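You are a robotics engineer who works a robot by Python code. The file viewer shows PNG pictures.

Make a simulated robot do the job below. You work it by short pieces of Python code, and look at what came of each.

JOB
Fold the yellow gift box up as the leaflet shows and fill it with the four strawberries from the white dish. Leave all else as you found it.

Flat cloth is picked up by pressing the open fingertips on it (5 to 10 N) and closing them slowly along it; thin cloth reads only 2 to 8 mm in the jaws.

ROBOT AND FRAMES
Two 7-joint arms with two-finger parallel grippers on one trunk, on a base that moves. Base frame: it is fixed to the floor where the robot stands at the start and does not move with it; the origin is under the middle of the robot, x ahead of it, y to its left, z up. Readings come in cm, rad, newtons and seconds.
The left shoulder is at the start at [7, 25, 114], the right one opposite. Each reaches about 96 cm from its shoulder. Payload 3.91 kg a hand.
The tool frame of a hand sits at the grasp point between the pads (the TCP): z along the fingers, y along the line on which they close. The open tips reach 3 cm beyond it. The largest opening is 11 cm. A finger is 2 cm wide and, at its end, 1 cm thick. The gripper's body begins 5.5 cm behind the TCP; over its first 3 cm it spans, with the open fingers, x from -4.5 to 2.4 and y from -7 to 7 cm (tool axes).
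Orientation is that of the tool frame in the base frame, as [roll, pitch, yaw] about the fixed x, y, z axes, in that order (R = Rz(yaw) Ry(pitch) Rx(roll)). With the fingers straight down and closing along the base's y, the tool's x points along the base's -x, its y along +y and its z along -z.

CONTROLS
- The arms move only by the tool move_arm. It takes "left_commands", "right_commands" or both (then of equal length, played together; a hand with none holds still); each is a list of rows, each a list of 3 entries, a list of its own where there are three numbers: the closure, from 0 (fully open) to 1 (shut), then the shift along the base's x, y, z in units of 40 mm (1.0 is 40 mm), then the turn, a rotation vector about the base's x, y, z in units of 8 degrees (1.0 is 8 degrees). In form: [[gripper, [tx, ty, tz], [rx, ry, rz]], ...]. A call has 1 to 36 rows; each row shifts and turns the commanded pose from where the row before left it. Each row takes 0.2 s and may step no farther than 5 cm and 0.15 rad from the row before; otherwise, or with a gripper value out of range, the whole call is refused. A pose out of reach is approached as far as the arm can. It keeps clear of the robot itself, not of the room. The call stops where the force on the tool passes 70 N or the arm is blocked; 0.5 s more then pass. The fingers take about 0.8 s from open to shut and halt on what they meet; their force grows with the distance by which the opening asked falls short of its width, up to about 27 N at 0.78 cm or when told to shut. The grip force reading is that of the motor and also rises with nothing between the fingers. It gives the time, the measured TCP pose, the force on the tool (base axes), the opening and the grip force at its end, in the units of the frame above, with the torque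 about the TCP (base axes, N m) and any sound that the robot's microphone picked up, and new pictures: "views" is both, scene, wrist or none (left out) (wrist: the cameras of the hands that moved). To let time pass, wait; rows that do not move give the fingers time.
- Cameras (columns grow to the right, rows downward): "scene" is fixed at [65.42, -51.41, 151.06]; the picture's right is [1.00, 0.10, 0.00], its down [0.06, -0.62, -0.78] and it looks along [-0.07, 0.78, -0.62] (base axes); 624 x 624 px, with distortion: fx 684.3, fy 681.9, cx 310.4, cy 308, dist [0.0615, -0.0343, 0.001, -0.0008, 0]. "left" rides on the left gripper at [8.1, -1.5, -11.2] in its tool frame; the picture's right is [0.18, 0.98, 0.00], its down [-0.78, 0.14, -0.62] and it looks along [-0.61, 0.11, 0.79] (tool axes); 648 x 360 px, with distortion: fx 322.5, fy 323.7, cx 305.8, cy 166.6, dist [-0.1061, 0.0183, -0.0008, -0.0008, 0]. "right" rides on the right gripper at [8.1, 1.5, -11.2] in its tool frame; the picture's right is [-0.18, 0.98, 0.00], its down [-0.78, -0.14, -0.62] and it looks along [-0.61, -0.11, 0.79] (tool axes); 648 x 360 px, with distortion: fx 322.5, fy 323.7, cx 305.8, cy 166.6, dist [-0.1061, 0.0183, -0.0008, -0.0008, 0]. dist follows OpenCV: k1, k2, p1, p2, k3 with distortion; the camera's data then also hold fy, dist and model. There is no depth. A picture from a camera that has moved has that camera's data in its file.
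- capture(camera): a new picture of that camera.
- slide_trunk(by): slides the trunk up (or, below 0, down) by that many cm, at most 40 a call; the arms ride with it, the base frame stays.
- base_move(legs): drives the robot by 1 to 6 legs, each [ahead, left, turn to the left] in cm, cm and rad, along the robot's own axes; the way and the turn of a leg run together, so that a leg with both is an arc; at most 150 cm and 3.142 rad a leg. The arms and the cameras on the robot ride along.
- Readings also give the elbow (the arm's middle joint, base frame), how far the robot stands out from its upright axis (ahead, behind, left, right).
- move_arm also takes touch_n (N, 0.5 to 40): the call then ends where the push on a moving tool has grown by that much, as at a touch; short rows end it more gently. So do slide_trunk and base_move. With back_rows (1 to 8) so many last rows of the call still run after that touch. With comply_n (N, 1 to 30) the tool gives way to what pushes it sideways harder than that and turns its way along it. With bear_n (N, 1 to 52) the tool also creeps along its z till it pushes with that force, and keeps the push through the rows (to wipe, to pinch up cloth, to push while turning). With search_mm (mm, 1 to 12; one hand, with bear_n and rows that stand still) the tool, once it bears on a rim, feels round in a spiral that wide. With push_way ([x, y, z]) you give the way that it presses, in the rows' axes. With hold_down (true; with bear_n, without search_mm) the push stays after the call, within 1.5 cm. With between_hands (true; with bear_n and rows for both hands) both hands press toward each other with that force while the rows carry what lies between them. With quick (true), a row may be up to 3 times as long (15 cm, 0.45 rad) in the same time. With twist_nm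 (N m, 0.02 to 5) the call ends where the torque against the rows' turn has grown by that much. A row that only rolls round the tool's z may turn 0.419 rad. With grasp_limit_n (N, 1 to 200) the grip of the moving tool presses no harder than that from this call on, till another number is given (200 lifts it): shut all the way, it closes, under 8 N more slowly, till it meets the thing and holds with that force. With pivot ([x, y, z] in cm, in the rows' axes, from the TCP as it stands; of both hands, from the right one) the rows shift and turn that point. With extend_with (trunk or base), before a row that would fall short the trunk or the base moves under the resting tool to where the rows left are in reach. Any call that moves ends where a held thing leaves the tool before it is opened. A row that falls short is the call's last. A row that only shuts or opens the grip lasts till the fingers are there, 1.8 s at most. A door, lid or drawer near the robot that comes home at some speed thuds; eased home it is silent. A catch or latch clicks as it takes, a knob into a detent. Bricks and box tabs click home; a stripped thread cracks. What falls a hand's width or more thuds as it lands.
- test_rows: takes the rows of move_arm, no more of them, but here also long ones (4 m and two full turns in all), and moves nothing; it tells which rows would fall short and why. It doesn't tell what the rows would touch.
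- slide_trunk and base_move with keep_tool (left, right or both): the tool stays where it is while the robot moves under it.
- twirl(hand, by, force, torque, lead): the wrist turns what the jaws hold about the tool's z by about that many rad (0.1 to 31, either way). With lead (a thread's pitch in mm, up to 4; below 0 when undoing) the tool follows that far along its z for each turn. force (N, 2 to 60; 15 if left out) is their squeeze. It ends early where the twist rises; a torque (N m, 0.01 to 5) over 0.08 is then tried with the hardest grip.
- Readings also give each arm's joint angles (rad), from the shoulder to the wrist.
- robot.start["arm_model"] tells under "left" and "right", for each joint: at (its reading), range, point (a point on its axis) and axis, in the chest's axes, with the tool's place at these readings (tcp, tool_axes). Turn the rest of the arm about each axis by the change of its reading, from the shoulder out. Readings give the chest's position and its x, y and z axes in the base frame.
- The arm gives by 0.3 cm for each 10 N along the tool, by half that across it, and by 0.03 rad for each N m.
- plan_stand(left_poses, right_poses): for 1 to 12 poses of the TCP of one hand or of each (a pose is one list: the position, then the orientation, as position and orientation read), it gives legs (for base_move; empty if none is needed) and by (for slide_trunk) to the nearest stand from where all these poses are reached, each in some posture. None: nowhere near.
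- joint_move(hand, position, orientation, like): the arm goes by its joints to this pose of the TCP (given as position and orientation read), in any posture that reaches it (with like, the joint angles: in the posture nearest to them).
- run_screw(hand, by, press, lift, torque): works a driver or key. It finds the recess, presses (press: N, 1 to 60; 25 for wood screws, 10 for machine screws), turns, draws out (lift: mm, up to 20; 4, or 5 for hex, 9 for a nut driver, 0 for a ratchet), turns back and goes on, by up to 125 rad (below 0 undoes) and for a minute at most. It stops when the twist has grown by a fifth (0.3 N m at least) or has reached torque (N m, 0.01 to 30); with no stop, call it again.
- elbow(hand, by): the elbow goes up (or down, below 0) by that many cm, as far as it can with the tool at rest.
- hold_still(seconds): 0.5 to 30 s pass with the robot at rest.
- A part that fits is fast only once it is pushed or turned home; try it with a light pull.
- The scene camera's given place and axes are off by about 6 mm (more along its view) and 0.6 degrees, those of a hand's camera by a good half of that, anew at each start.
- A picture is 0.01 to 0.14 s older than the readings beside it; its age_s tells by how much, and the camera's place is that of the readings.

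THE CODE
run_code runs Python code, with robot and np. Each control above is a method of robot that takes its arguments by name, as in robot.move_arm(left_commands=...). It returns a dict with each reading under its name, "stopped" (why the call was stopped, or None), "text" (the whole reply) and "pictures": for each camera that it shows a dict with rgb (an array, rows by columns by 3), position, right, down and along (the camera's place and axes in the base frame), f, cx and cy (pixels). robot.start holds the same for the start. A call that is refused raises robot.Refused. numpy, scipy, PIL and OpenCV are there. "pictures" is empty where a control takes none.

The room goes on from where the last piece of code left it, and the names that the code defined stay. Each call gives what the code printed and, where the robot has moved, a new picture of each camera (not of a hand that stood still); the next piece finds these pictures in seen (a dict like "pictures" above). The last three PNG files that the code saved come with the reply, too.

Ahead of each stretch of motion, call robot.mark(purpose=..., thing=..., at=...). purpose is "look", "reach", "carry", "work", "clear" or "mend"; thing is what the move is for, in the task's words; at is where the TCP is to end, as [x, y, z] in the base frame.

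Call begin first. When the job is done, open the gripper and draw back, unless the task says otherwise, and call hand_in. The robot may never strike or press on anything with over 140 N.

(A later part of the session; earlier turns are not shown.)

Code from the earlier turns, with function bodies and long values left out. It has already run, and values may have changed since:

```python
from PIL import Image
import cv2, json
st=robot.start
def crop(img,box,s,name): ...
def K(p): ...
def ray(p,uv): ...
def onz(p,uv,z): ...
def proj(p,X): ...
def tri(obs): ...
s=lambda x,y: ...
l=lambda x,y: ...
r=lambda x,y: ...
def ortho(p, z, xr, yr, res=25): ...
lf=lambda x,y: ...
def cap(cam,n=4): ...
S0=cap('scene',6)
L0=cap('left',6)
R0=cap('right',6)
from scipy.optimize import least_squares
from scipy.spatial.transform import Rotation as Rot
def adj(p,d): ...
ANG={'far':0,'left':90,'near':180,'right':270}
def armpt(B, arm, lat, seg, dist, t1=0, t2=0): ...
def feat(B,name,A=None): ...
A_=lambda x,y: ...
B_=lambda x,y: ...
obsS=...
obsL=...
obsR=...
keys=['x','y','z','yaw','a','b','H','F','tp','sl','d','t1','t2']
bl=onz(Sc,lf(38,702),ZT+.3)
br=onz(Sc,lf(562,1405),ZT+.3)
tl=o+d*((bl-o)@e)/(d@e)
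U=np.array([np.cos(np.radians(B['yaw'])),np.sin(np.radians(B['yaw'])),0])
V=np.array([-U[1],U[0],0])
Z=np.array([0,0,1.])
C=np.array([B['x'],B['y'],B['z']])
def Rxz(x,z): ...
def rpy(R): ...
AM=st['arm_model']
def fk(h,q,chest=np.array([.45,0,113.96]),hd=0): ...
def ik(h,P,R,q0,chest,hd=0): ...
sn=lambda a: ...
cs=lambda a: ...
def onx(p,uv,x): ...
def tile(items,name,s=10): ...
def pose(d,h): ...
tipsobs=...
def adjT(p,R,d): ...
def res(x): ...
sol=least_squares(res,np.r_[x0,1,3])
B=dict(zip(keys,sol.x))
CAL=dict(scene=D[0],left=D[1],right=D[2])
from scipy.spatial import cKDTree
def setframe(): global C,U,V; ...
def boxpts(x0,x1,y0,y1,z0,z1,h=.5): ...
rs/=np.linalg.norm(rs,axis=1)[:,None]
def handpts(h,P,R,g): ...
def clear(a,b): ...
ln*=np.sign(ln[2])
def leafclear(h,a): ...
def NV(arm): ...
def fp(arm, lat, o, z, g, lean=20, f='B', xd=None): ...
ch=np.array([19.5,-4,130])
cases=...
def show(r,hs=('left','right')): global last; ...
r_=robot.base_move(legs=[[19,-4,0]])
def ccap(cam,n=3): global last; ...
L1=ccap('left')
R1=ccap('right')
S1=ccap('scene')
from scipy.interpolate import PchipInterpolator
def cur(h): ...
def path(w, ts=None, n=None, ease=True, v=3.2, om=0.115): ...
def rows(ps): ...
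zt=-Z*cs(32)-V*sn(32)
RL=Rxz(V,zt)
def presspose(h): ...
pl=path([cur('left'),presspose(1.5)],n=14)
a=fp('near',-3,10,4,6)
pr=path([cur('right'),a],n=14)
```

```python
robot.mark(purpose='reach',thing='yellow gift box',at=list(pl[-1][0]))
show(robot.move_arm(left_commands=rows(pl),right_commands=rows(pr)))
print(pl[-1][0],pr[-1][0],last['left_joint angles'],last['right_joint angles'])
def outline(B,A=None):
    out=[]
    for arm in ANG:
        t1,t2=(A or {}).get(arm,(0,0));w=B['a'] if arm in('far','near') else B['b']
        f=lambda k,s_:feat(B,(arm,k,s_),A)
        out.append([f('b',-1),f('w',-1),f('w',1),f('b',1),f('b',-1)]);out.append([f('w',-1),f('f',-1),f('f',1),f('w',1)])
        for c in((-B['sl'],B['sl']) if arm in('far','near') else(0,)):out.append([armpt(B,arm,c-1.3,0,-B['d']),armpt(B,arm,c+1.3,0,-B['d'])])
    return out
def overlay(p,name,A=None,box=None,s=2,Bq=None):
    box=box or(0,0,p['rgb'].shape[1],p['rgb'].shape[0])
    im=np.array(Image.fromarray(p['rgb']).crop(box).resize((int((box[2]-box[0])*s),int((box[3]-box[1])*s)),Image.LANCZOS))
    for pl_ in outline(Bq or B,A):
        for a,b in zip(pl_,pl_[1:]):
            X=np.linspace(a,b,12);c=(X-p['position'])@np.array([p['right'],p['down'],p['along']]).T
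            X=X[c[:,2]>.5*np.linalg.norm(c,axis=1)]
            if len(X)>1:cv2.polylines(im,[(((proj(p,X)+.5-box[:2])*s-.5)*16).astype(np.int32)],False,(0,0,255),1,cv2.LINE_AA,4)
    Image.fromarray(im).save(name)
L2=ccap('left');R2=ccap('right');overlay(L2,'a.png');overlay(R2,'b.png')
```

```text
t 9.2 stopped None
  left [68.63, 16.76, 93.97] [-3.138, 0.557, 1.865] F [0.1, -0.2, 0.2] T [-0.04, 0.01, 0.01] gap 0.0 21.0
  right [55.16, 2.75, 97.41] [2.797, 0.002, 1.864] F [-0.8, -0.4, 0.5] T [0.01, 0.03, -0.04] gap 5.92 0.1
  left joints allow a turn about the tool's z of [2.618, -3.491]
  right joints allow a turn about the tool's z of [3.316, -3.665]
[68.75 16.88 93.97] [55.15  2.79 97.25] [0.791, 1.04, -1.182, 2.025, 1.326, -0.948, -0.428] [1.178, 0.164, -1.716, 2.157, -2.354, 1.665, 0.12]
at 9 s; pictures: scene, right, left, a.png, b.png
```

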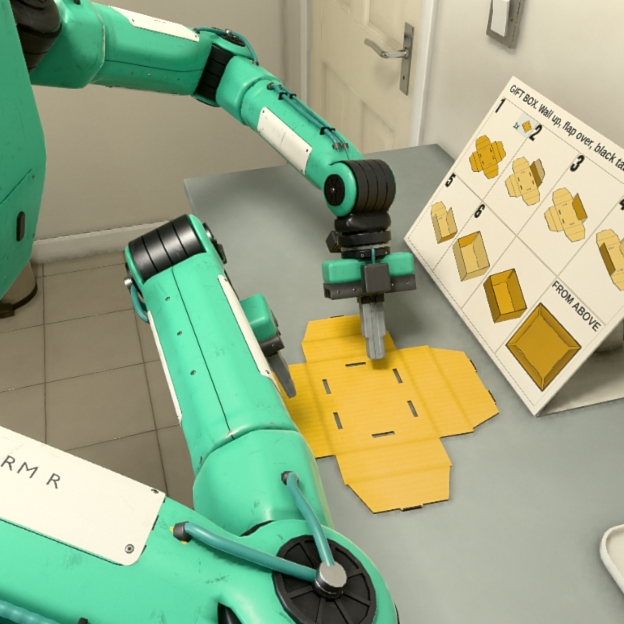

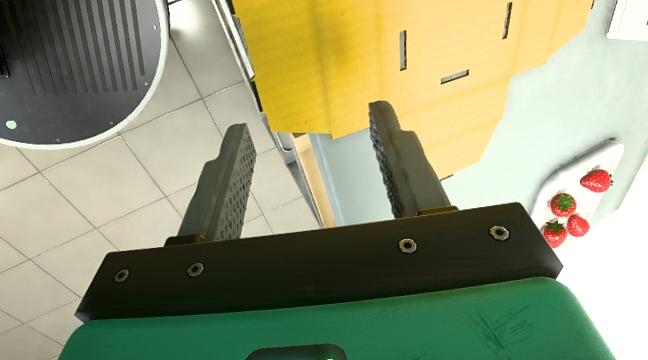

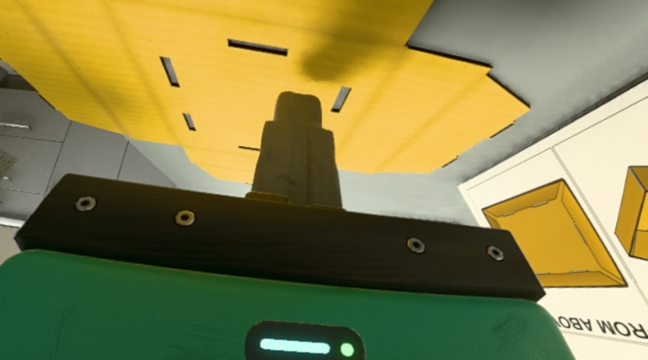

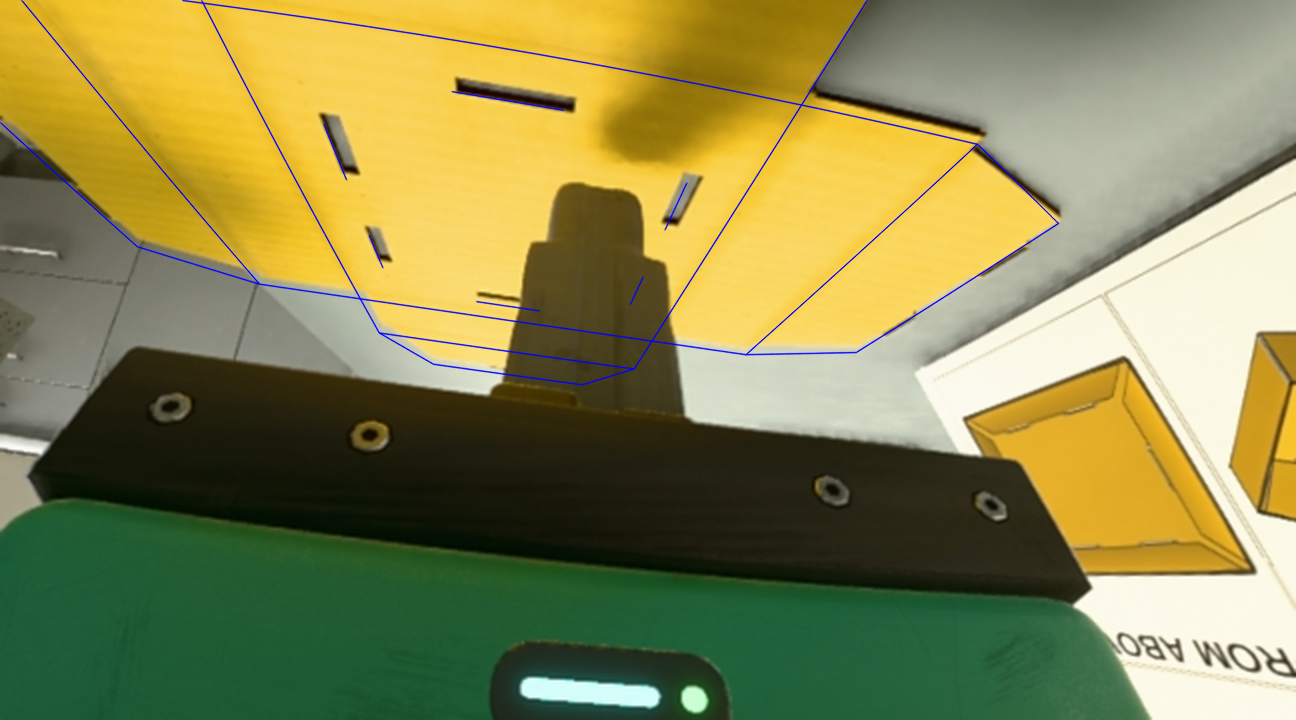

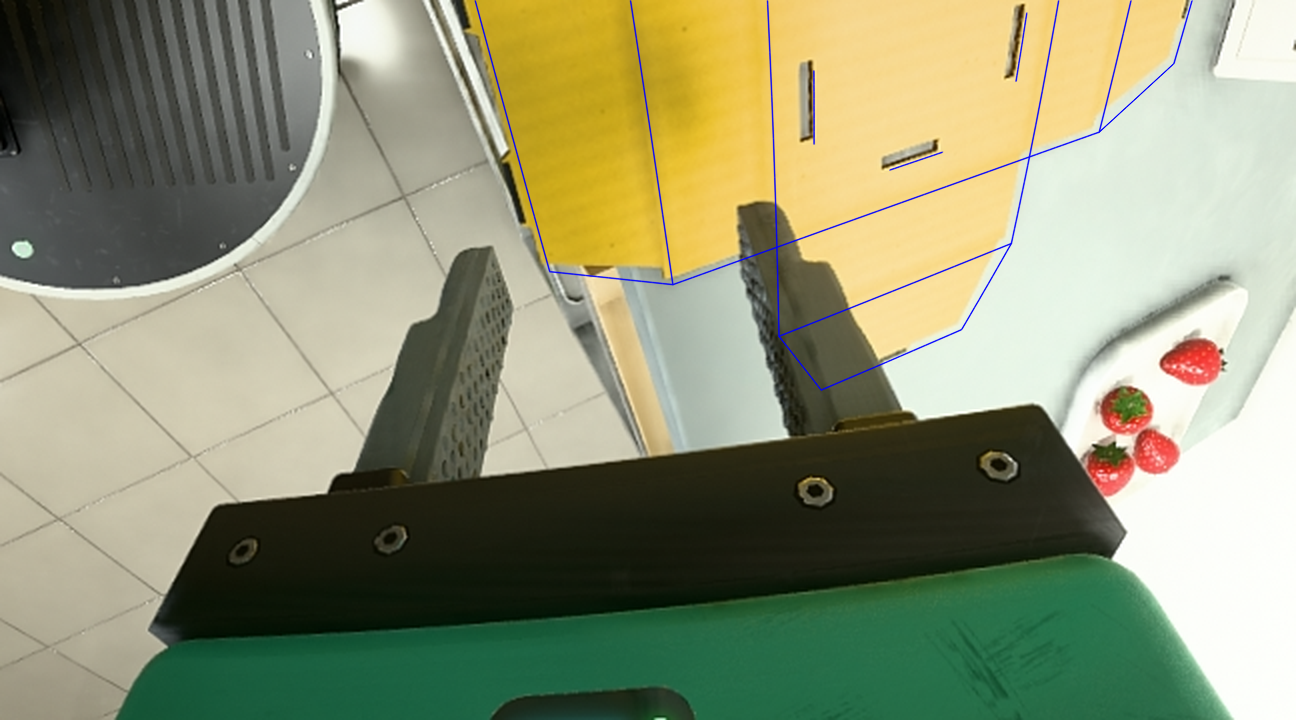

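```python
robot.mark(purpose='work',thing='yellow gift box',at=list(presspose(-.3)[0]))
show(robot.move_arm(left_commands=[[1,[0,0,-.12],[0,0,0]]]*2+[[1,[0,0,0],[0,0,0]]]*2,bear_n=10,push_way=[0,0,-1],hold_down=True))
P,R,g=cur('left');print(P+R@[1,0,3])
L3=ccap('left');crop(L3['rgb'],(0,0,648,220),2.5,'a.png');crop(R2['rgb'],(220,0,620,220),4,'b.png')
```

```text
t 10.3 stopped None
  left [68.57, 16.65, 92.36] [-3.141, 0.561, 1.864] F [-2.0, 0.2, 13.4] T [-0.09, 0.05, 0.0] gap 0.0 21.0
  right [55.13, 2.73, 97.39] [2.797, 0.002, 1.864] F [0.4, 0.1, -0.2] T [-0.02, 0.04, 0.02] gap 5.92 0.1
  left_mean force [-0.97, 0.02, 9.0]
  left_still pressing with 10
  right_mean force [0.1, -0.45, 0.26]
  left joints allow a turn about the tool's z of [2.618, -3.491]
[68.78 15.93 89.29]
at 10 s; pictures: scene, left, a.png, b.png
```

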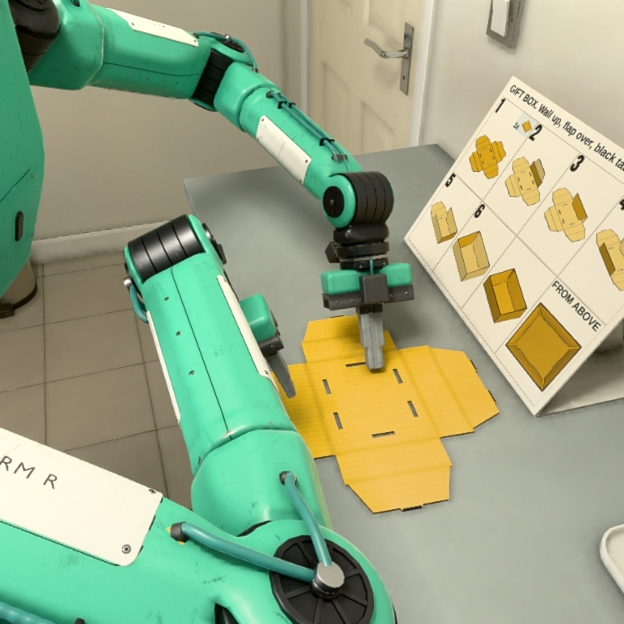

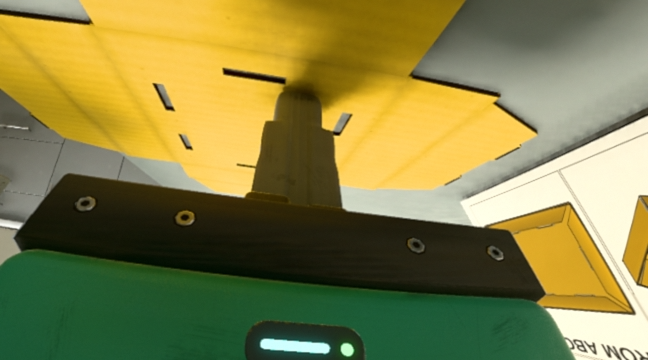

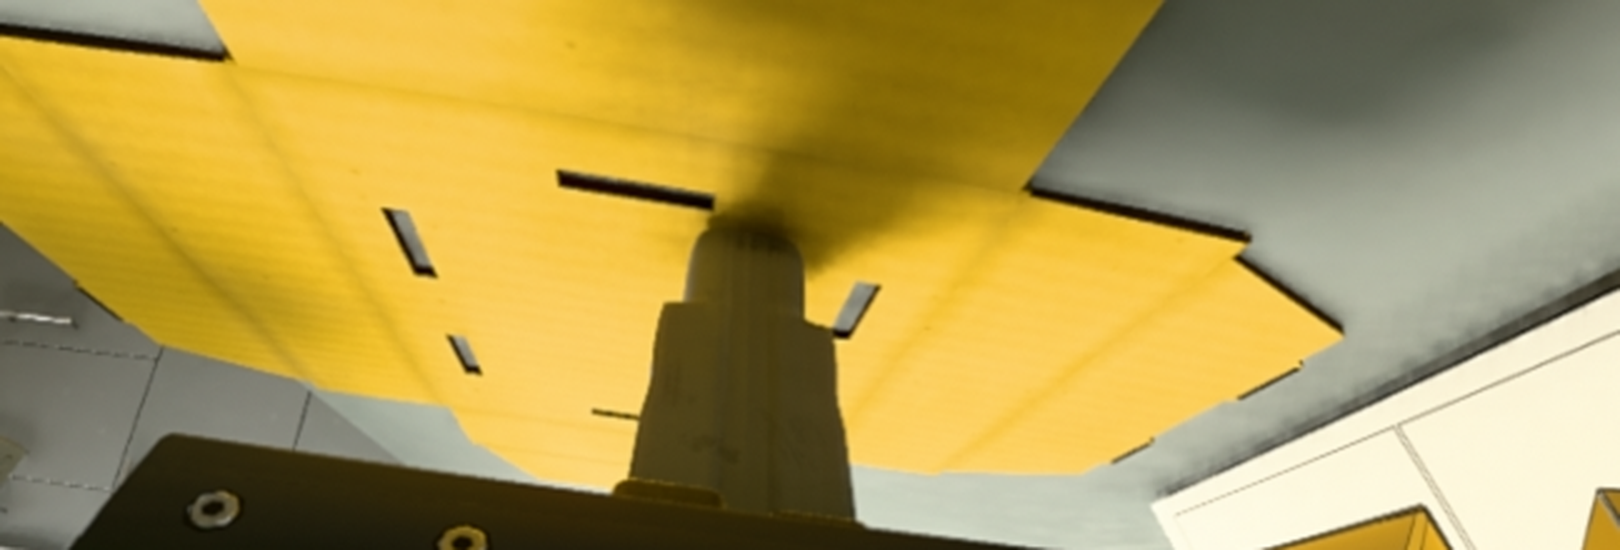

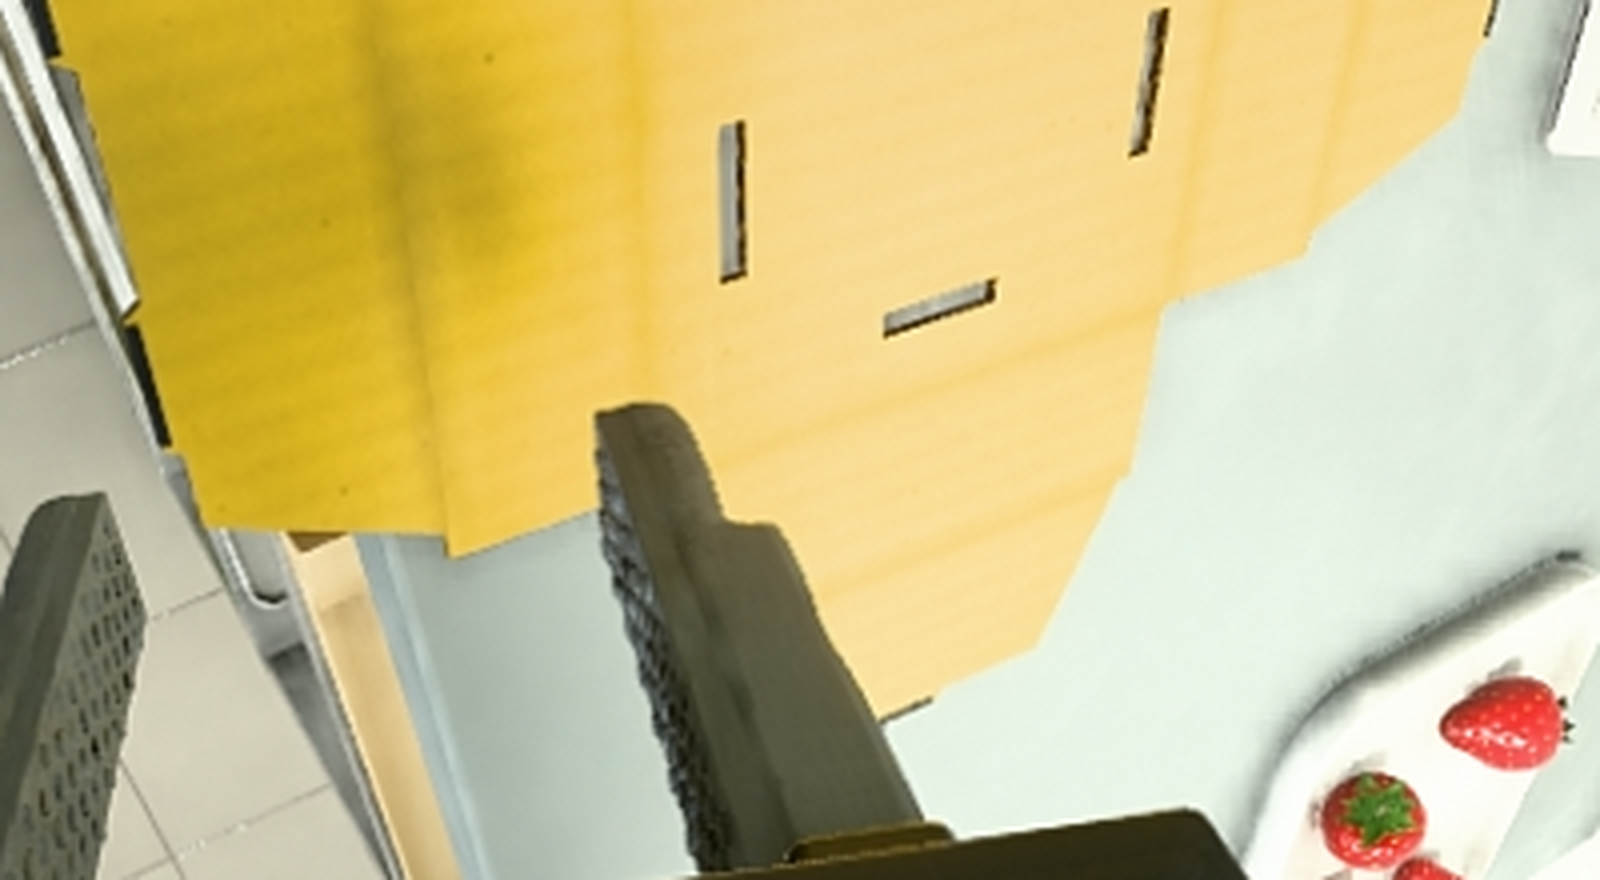

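```python
l3=lambda x,y:(x/2.5-.5,y/2.5-.5);r2=lambda x,y:(220+x/4-.5,y/4-.5);r1=lambda x,y:(370+x/4.5-.5,y/4.5-.5)
obsL3={('left','b',1):l3(230,62),('far','b',1):l3(1024,192),('far','w',1):l3(1249,244),('far','f',1):l3(1344,338),('near','s',-1):l3(410,242),('near','s',1):l3(464,355),('far','s',1):l3(857,310),('left','s',0):l3(636,190),('near','f',1):l3(160,345)}
obsR2={('near','f',1):r2(204,526),('near','w',1):r2(451,559),('near','s',1):r2(733,201),('right','s',0):r2(940,309),('far','s',-1):r2(1149,82),('far','b',-1):r2(1163,308),('far','w',-1):r2(1305,254),('far','f',-1):r2(1459,116),('right','w',1):r2(1130,474),('right','f',1):r2(1037,647)}
obsR1={('near','s',1):r1(459,63),('left','s',0):r1(767,82),('right','s',0):r1(389,243),('far','s',-1):r1(511,330),('far','s',1):r1(684,257),('near','b',1):r1(287,87),('right','f',-1):r1(55,261),('right','f',1):r1(133,473),('far','b',1):r1(832,243),('far','w',1):r1(832,352),('far','f',1):r1(777,474),('left','f',-1):r1(1081,75)}
views=[('scene',S0,obsS,None,0),('left',L0,obsL,pose(st,'left'),0),('right',R0,obsR,pose(st,'right'),0),('left',L3['raw'],obsL3,L3['tool'],1),('right',R2['raw'],obsR2,R2['tool'],1),('right',R1['raw'],obsR1,R1['tool'],1)]
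def res(x,v=False):
    Bq=dict(zip(keys,x));Bq['t1']=Bq['t2']=0;d=dict(zip(('scene','left','right'),x[13:31].reshape(3,6)));fw,fl=x[31:33];off=x[33:36]
    out=[x[11],x[12],(fw-1)/.1,(fl-3)/.1,(Bq['z']-(92.36-fl*.847-fw*.532))/.08]+list(off/.1)
    for h,sp,sr in(('scene',.5,.008),('left',.35,.005),('right',.35,.005)):out+=list(d[h][:3]/sp)+list(d[h][3:]/sr)
    for h,p,o,T,late in views:
        q=adj(p,d[h]) if T is None else adjT(p,T[1],d[h])
        if T is not None and not late:out+=list(((proj(q,[T[0]+T[1]@[a*fw,b*5.5,fl] for a,b in tipsobs[h]])-np.array(list(tipsobs[h].values())))/.5).ravel())
        e=proj(q,[feat(Bq,k)+off*(1-late) for k in o])-np.array(list(o.values()))
        if v:print(h,np.sqrt((e**2).mean()))
        out+=list((e/.6).ravel())
    q=adj(S0,d['scene'])
    out+=list((proj(q,[[62.12,31.62-6.3,104.44-fl],[81.19,27.61-6.3,120.5-fl]])-np.array([[328.5,248.9],[499,155.5]])).ravel())
    return np.array(out)
sol2=least_squares(res,np.r_[sol.x,0,0,0]);res(sol2.x,True)
print(dict(zip(keys,sol2.x.round(2))));D=sol2.x[13:31].reshape(3,6);print(D*[1,1,1,57.3,57.3,57.3],sol2.x[31:])
B=dict(zip(keys,sol2.x));B['t1']=B['t2']=0;CAL=dict(scene=D[0],left=D[1],right=D[2]);setframe()
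```

```text
scene 0.45269150300495
left 0.4990938842136929
right 0.7771634001586329
left 0.973926263658354
right 0.9357237765820552
right 0.5231038329678416
{'x': np.float64(68.26), 'y': np.float64(10.0), 'z': np.float64(89.18), 'yaw': np.float64(16.53), 'a': np.float64(7.95), 'b': np.float64(6.42), 'H': np.float64(4.37), 'F': np.float64(4.24), 'tp': np.float64(2.26), 'sl': np.float64(2.98), 'd': np.float64(1.64), 't1': np.float64(0.0), 't2': np.float64(-0.0)}
[[-0.01 -0.36  0.73  0.5  -0.09 -1.13]
 [-0.62  0.61  0.38  0.11 -0.43  0.08]
 [ 0.21 -0.38  0.22 -0.3  -0.17  0.08]] [ 0.97  2.85 -0.04 -0.11  0.09]
at 10 s; pictures: none, as the robot has not moved
```

```python
B['z']=89.25;setframe()
def Epos(t1,t2,s_=1.2,L=4.5):
    ph=t1+t2;h2=B['H']*np.array([cs(t1),sn(t1)]);d=np.array([cs(ph),sn(ph)]);nb=np.array([sn(ph),-cs(ph)])
    return h2+L*d+.2*nb-s_*np.array([sn(20),cs(20)]) if ph<=70 else h2+(L-s_)*d+.2*nb
def where(h,arm):
    P,R,g=cur(h);n=NV(arm);hb=B['b'] if arm in('far','near') else B['a'];w=R[:,1]*np.sign(R[:,1]@n)
    for nm,sg in(('B',1),('A',-1)):
        E=P+3*R[:,2]+sg*w*g/2-C;print('  ',nm,'o %.2f z %.2f'%(E@n-hb,E[2]),end='')
    print()
p1=path([cur('right'),fp('near',-3,9.5,-.6,7),fp('near',-3,8.45,-1.8,7)],ts=[0,3,5])
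robot.mark(purpose='reach',thing='near flap of the yellow gift box',at=list(p1[-1][0]))
show(robot.move_arm(right_commands=rows(p1)));where('right','near')
Ra=ccap('right');crop(Ra['rgb'],(120,0,480,220),4,'a.png')
```

```text
t 11.8 stopped None
  left [68.57, 16.65, 92.36] [-3.141, 0.561, 1.864] F [-1.5, 0.1, 9.4] T [-0.06, -0.01, 0.01] gap 0.0 20.6
  right [56.8, 3.51, 91.41] [2.789, 0.0, 1.856] F [-0.4, -0.8, -0.3] T [-0.03, 0.03, -0.02] gap 7.08 0.1
  left_still pressing with 10
  right joints allow a turn about the tool's z of [3.316, -3.665]
   B o 8.71 z -1.88   A o 2.06 z 0.57
at 12 s; pictures: scene, right, a.png
```

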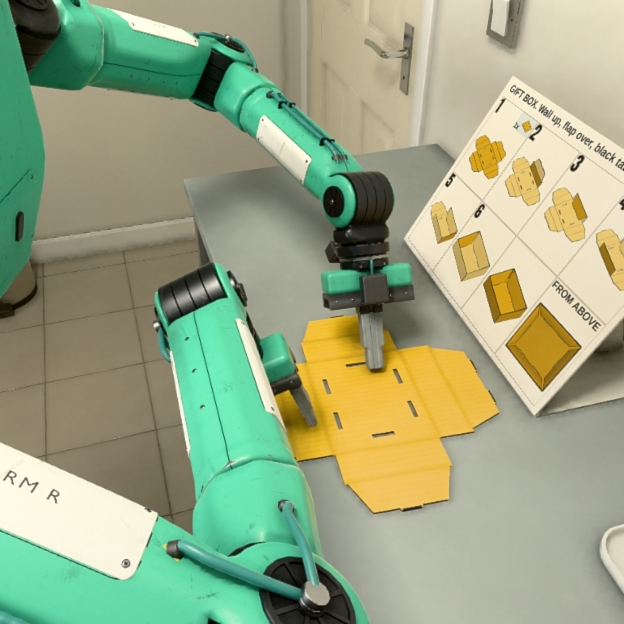

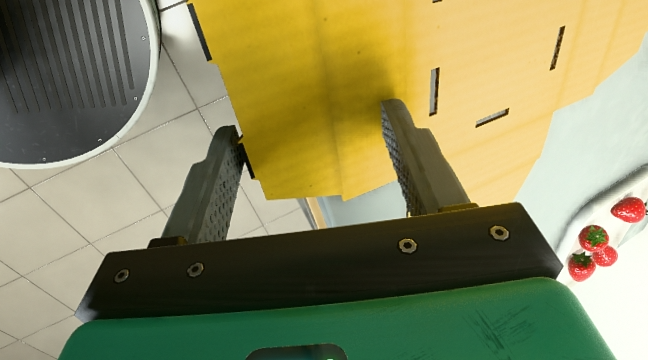

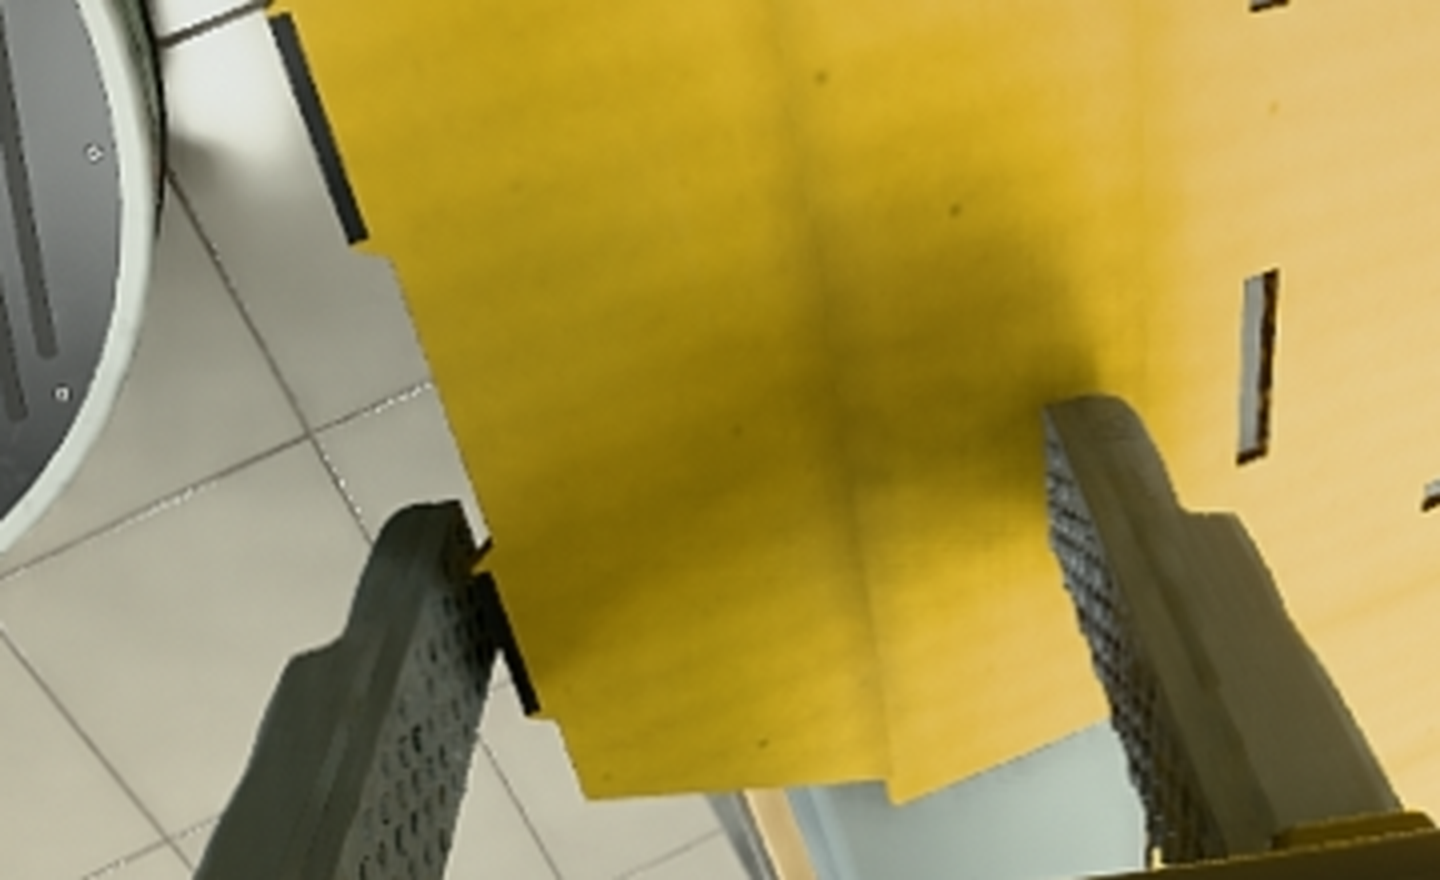

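```python
print(p1[-1][0],p1[-1][0]+pr[-1][0]-p1[0][0])
w=[cur('right')]+[fp('near',-3,*Epos(t1,t2,1.2,4.4),g) for t1,t2,g in[(0,0,7),(6,8,7),(12,22,7),(18,40,7),(28,58,7),(45,68,7),(62,74,7)]]
p2=path(w,ts=[0,1,3,5,7,9,11,13])
robot.mark(purpose='work',thing='near wall of the yellow gift box',at=list(p2[-1][0]))
show(robot.move_arm(right_commands=rows(p2)));where('right','near');print(Epos(62,74,1.2,4.4))
Ra=ccap('right');La=ccap('left');overlay(Ra,'a.png',{'near':(62,74)});overlay(La,'b.png',{'near':(62,74)})
```

```text
[57.04  3.54 91.47] [57.05  3.6  91.32]
t 14.7 stopped None
  left [68.72, 16.81, 92.32] [3.137, 0.564, 1.863] F [2.2, 1.2, 10.3] T [-0.04, -0.12, 0.04] gap 0.0 21.1
  right [65.19, 5.97, 99.52] [2.799, -0.002, 1.868] F [-2.5, -1.0, 1.6] T [-0.03, 0.12, 0.04] gap 6.92 1.0
  left_still pressing with 10
  right joints allow a turn about the tool's z of [3.665, -3.316]
   B o -0.07 z 6.28   A o -6.59 z 8.61
[-0.11  6.22]
at 15 s; pictures: scene, right, a.png, b.png
```

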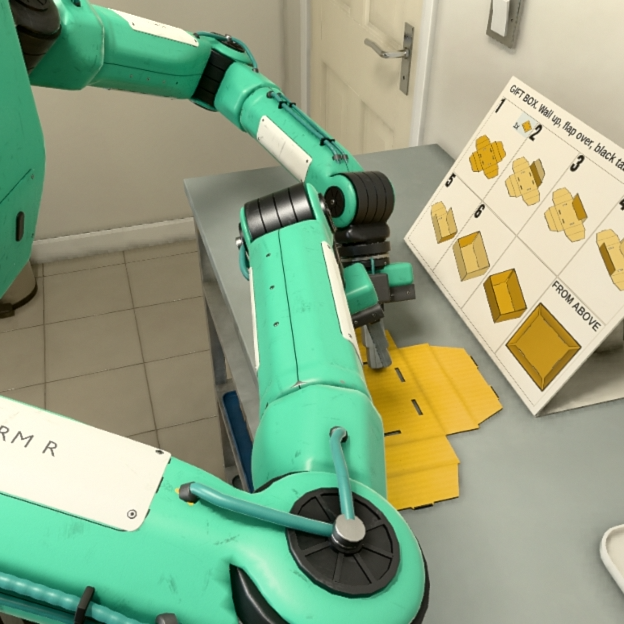

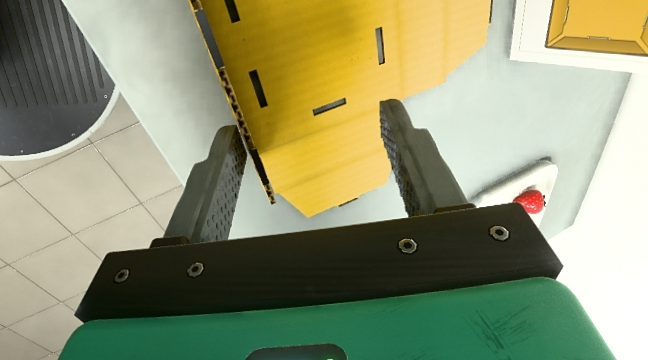

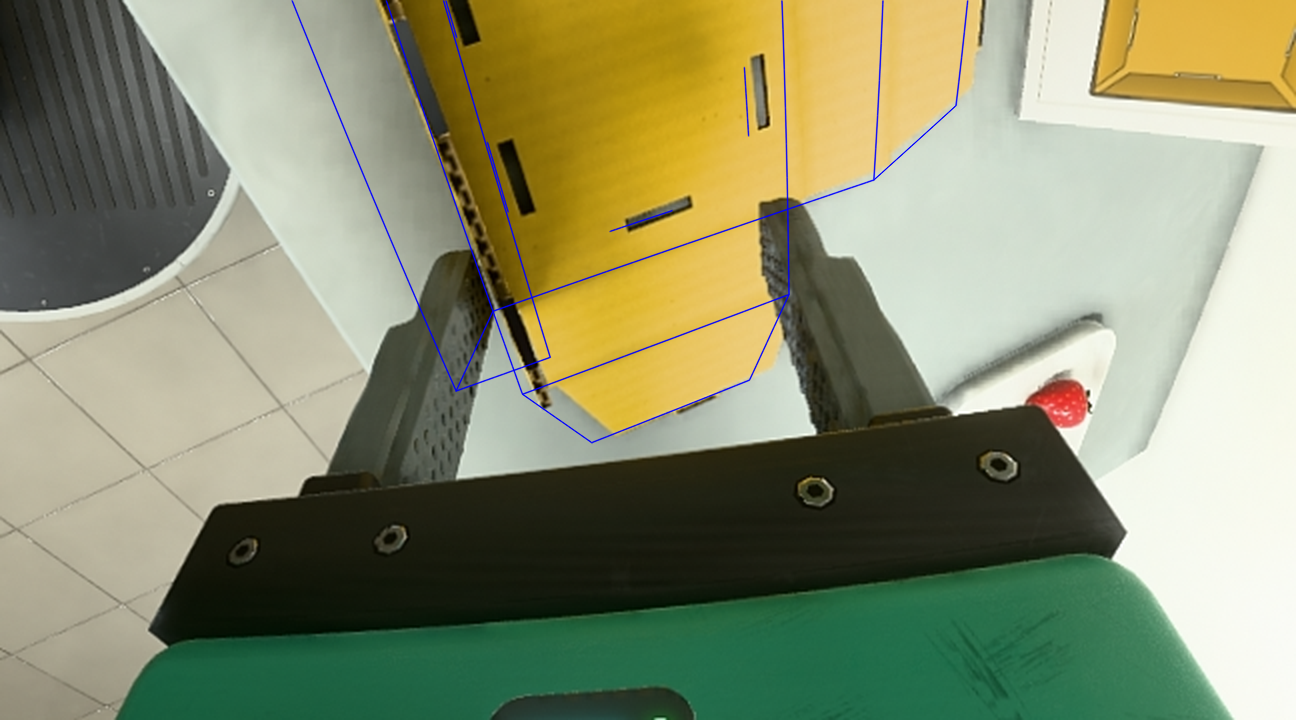

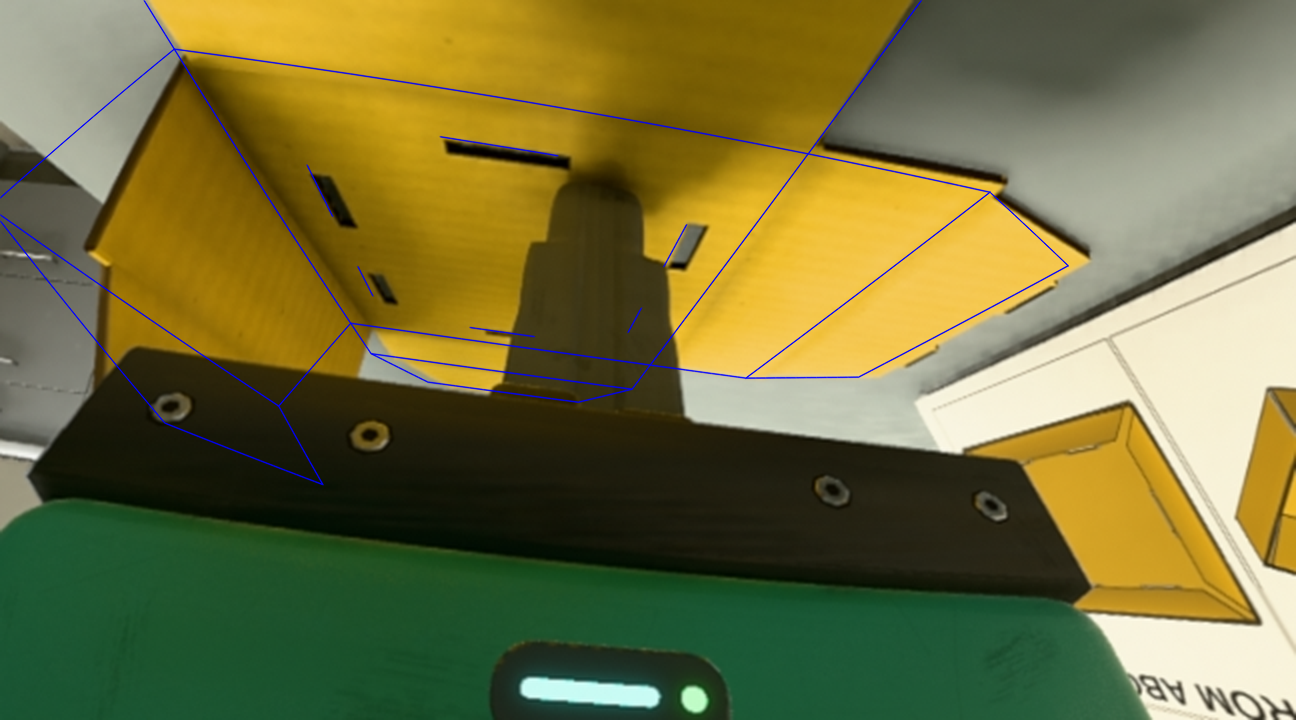

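```python
Sa=ccap('scene')
crop(Ra['rgb'],(170,0,520,230),4,'a.png');crop(La['rgb'],(0,0,560,220),3,'b.png');crop(Sa['rgb'],(350,320,520,520),6,'c.png')
Fs=np.array([np.r_[q['right_contact_force'],q['right_wrist_torque'],q['left_contact_force'],q['time']] for q in [robot.capture(camera='right') for _ in range(6)] if 'right_contact_force' in q]);print(Fs)
```

```text
[]
at 15 s; pictures: a.png, b.png, c.png
```

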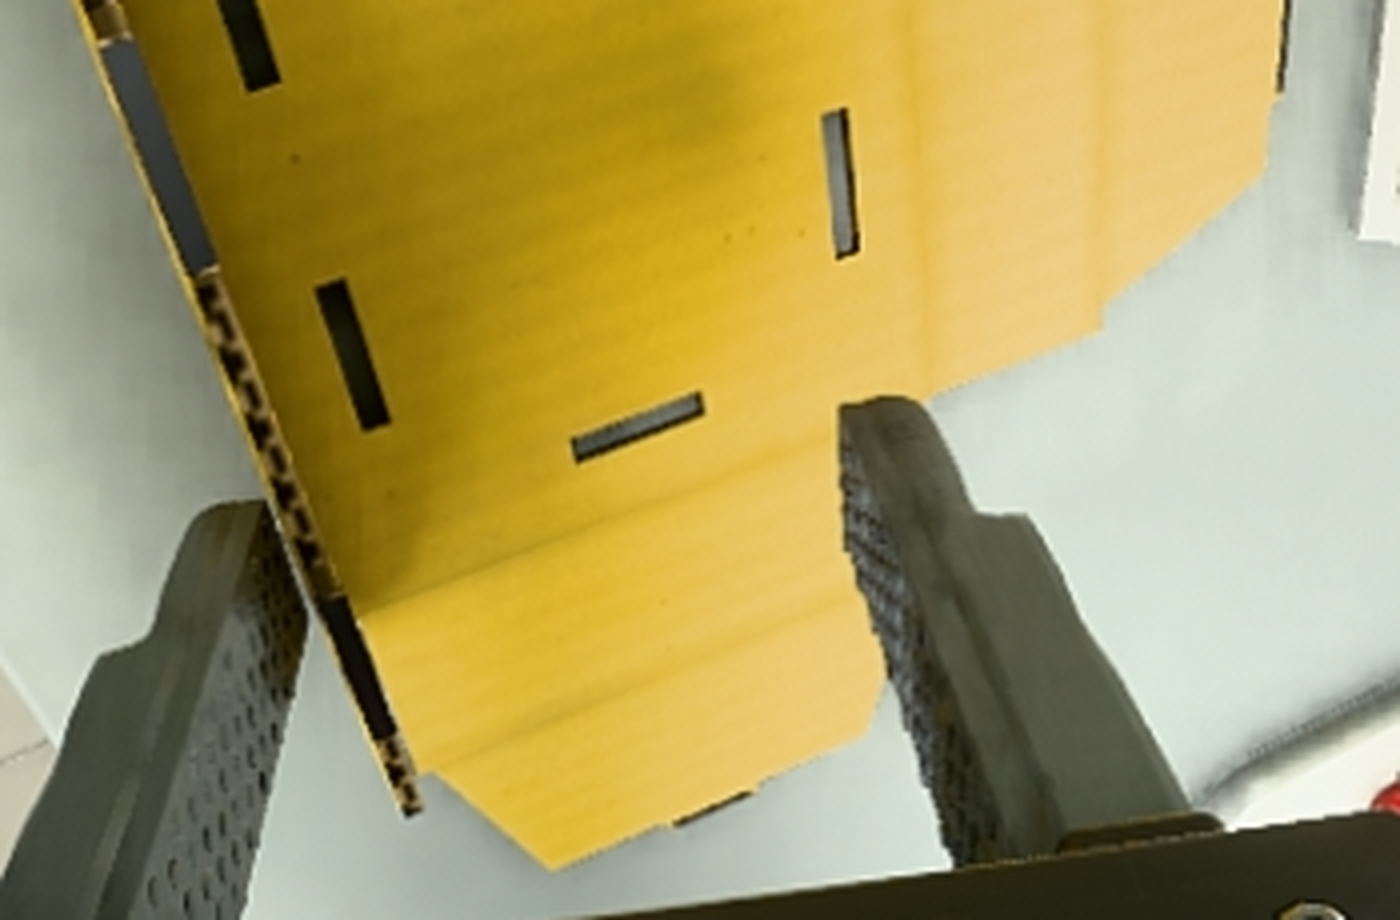

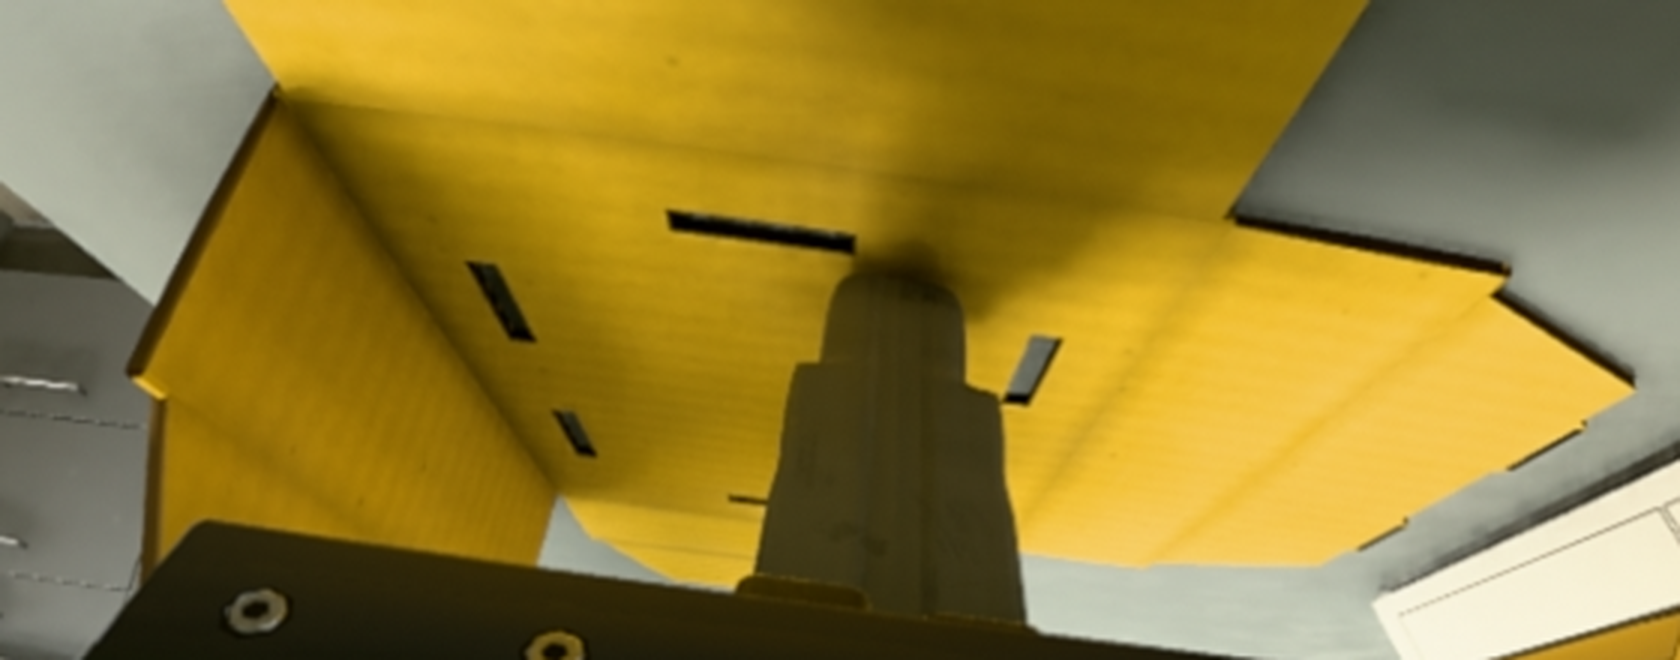

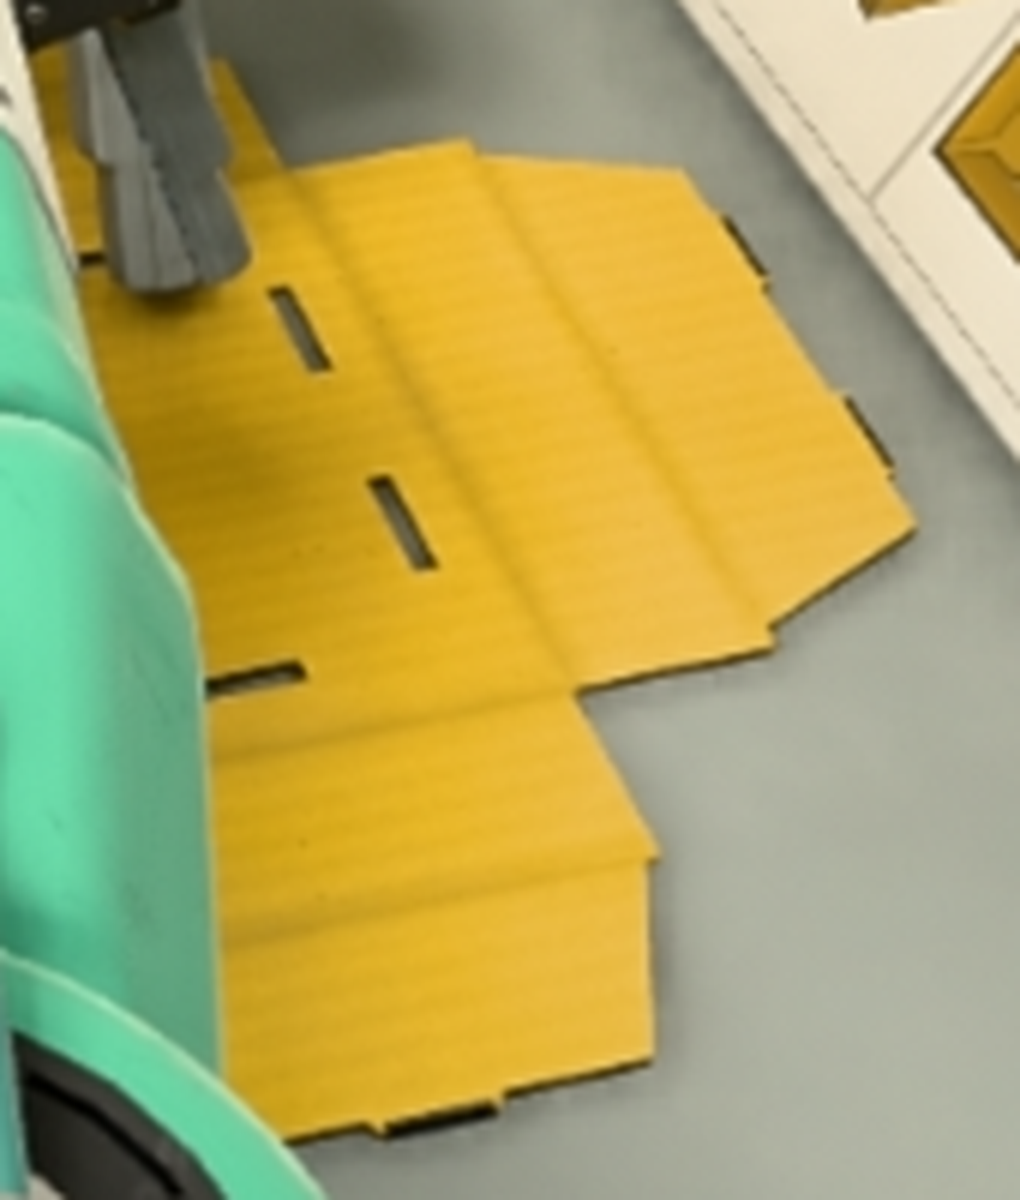

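```python
def M(x0,y0,s_):return lambda x,y:(x0+x/s_-.5,y0+y/s_-.5)
def fit(obs,A0={},free=('x','y','yaw'),fixA={}):
    arms=list(A0)
    def un(x):
        Bq=dict(B);Bq.update(zip(free,x));A=dict(fixA);A.update({a:tuple(x[len(free)+2*i:len(free)+2*i+2]) for i,a in enumerate(arms)});return Bq,A
    def f(x):
        Bq,A=un(x);return np.concatenate([(proj(p,[feat(Bq,k,A) for k in o])-np.array(list(o.values()))).ravel() for p,o in obs]+[.01*(x-xi)])
    xi=np.array([B[k] for k in free]+[t for a in arms for t in A0[a]],float)
    s_=least_squares(f,xi);Bq,A=un(s_.x);print({k:round(float(Bq[k]),2) for k in free},{a:np.round(v,1) for a,v in A.items()},'rms',np.sqrt(np.mean(s_.fun**2)).round(2));return Bq,A
a_=M(170,0,4);b_=M(0,0,3);c_=M(350,320,6)
ob=[(Ra,{('near','s',1):a_(352,355),('far','s',-1):a_(841,183),('right','s',0):a_(638,428),('far','w',-1):a_(1103,328),('far','f',-1):a_(1264,174),('right','f',-1):a_(554,872),('right','f',1):a_(865,736),('near','f',1):a_(425,808)}),
(La,{('near','s',-1):b_(502,301),('near','s',1):b_(575,433),('far','s',1):b_(1033,371),('left','s',0):b_(762,232),('far','b',1):b_(1228,222),('far','w',1):b_(1509,278),('far','f',1):b_(1634,389),('near','w',-1):b_(142,377),('near','b',1):b_(560,493)}),
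(Sa,{('far','f',1):c_(683,171),('far','f',-1):c_(918,526),('far','b',-1):c_(577,689),('right','f',1):c_(652,1057),('far','s',1):c_(299,329),('far','s',-1):c_(403,523)})]
Bn,A=fit(ob,{'near':(80,10)})
for o in ob:fit([o],{'near':A['near']})
```

```text
{'x': 68.73, 'y': 10.11, 'yaw': 18.93} {'near': array([86.5,  5. ])} rms 0.98
{'x': 68.73, 'y': 10.16, 'yaw': 19.1} {'near': array([75.1, 27.7])} rms 0.32
{'x': 68.73, 'y': 10.06, 'yaw': 18.84} {'near': array([86.2,  5. ])} rms 0.88
{'x': 68.77, 'y': 10.0, 'yaw': 19.11} {'near': array([86.5,  5. ])} rms 0.28
at 15 s; pictures: none, as the robot has not moved
```

```python
B.update(x=68.73,y=10.12,yaw=19.05);setframe()
show(robot.move_arm(left_commands=[[1,[0,0,0],[0,0,0]]]*2,bear_n=20,push_way=[0,0,-1],hold_down=True))
p3=path([cur('right'),fp('near',-3,.45,7.8,5),fp('near',-3,-.7,7.85,3.5),fp('near',-3,-1.9,7.4,2.2)],ts=[0,2,4,6])
robot.mark(purpose='work',thing='near flap of the yellow gift box',at=list(p3[-1][0]))
show(robot.move_arm(right_commands=rows(p3)));where('right','near')
Ra=ccap('right');La=ccap('left');crop(Ra['rgb'],(170,0,520,230),4,'a.png');crop(La['rgb'],(0,0,560,220),3,'b.png')
```

```text
t 15.3 stopped None
  left [68.71, 16.81, 92.3] [3.134, 0.565, 1.862] F [1.9, 2.0, 19.5] T [-0.09, -0.08, 0.02] gap 0.0 21.2
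  right [65.14, 5.96, 99.52] [2.795, -0.001, 1.868] F [-1.6, -1.2, 1.0] T [-0.04, 0.09, 0.02] gap 6.92 0.4
  left_mean force [2.31, 1.96, 15.46]
  left_still pressing with 20
  right_mean force [-1.62, -1.56, 0.58]
  left joints allow a turn about the tool's z of [2.618, -3.491]
t 17.0 stopped None
  left [68.72, 16.8, 92.3] [3.137, 0.565, 1.862] F [0.7, 2.0, 19.5] T [-0.1, -0.08, 0.01] gap 0.0 20.9
  right [65.55, 5.8, 99.75] [2.79, -0.004, 1.896] F [-1.5, -0.7, 0.4] T [0.0, 0.03, 0.0] gap 2.27 0.9
  left_still pressing with 20
  right joints allow a turn about the tool's z of [3.665, -3.316]
   B o -1.97 z 7.29   A o -4.10 z 8.07
at 17 s; pictures: scene, right, a.png, b.png
```

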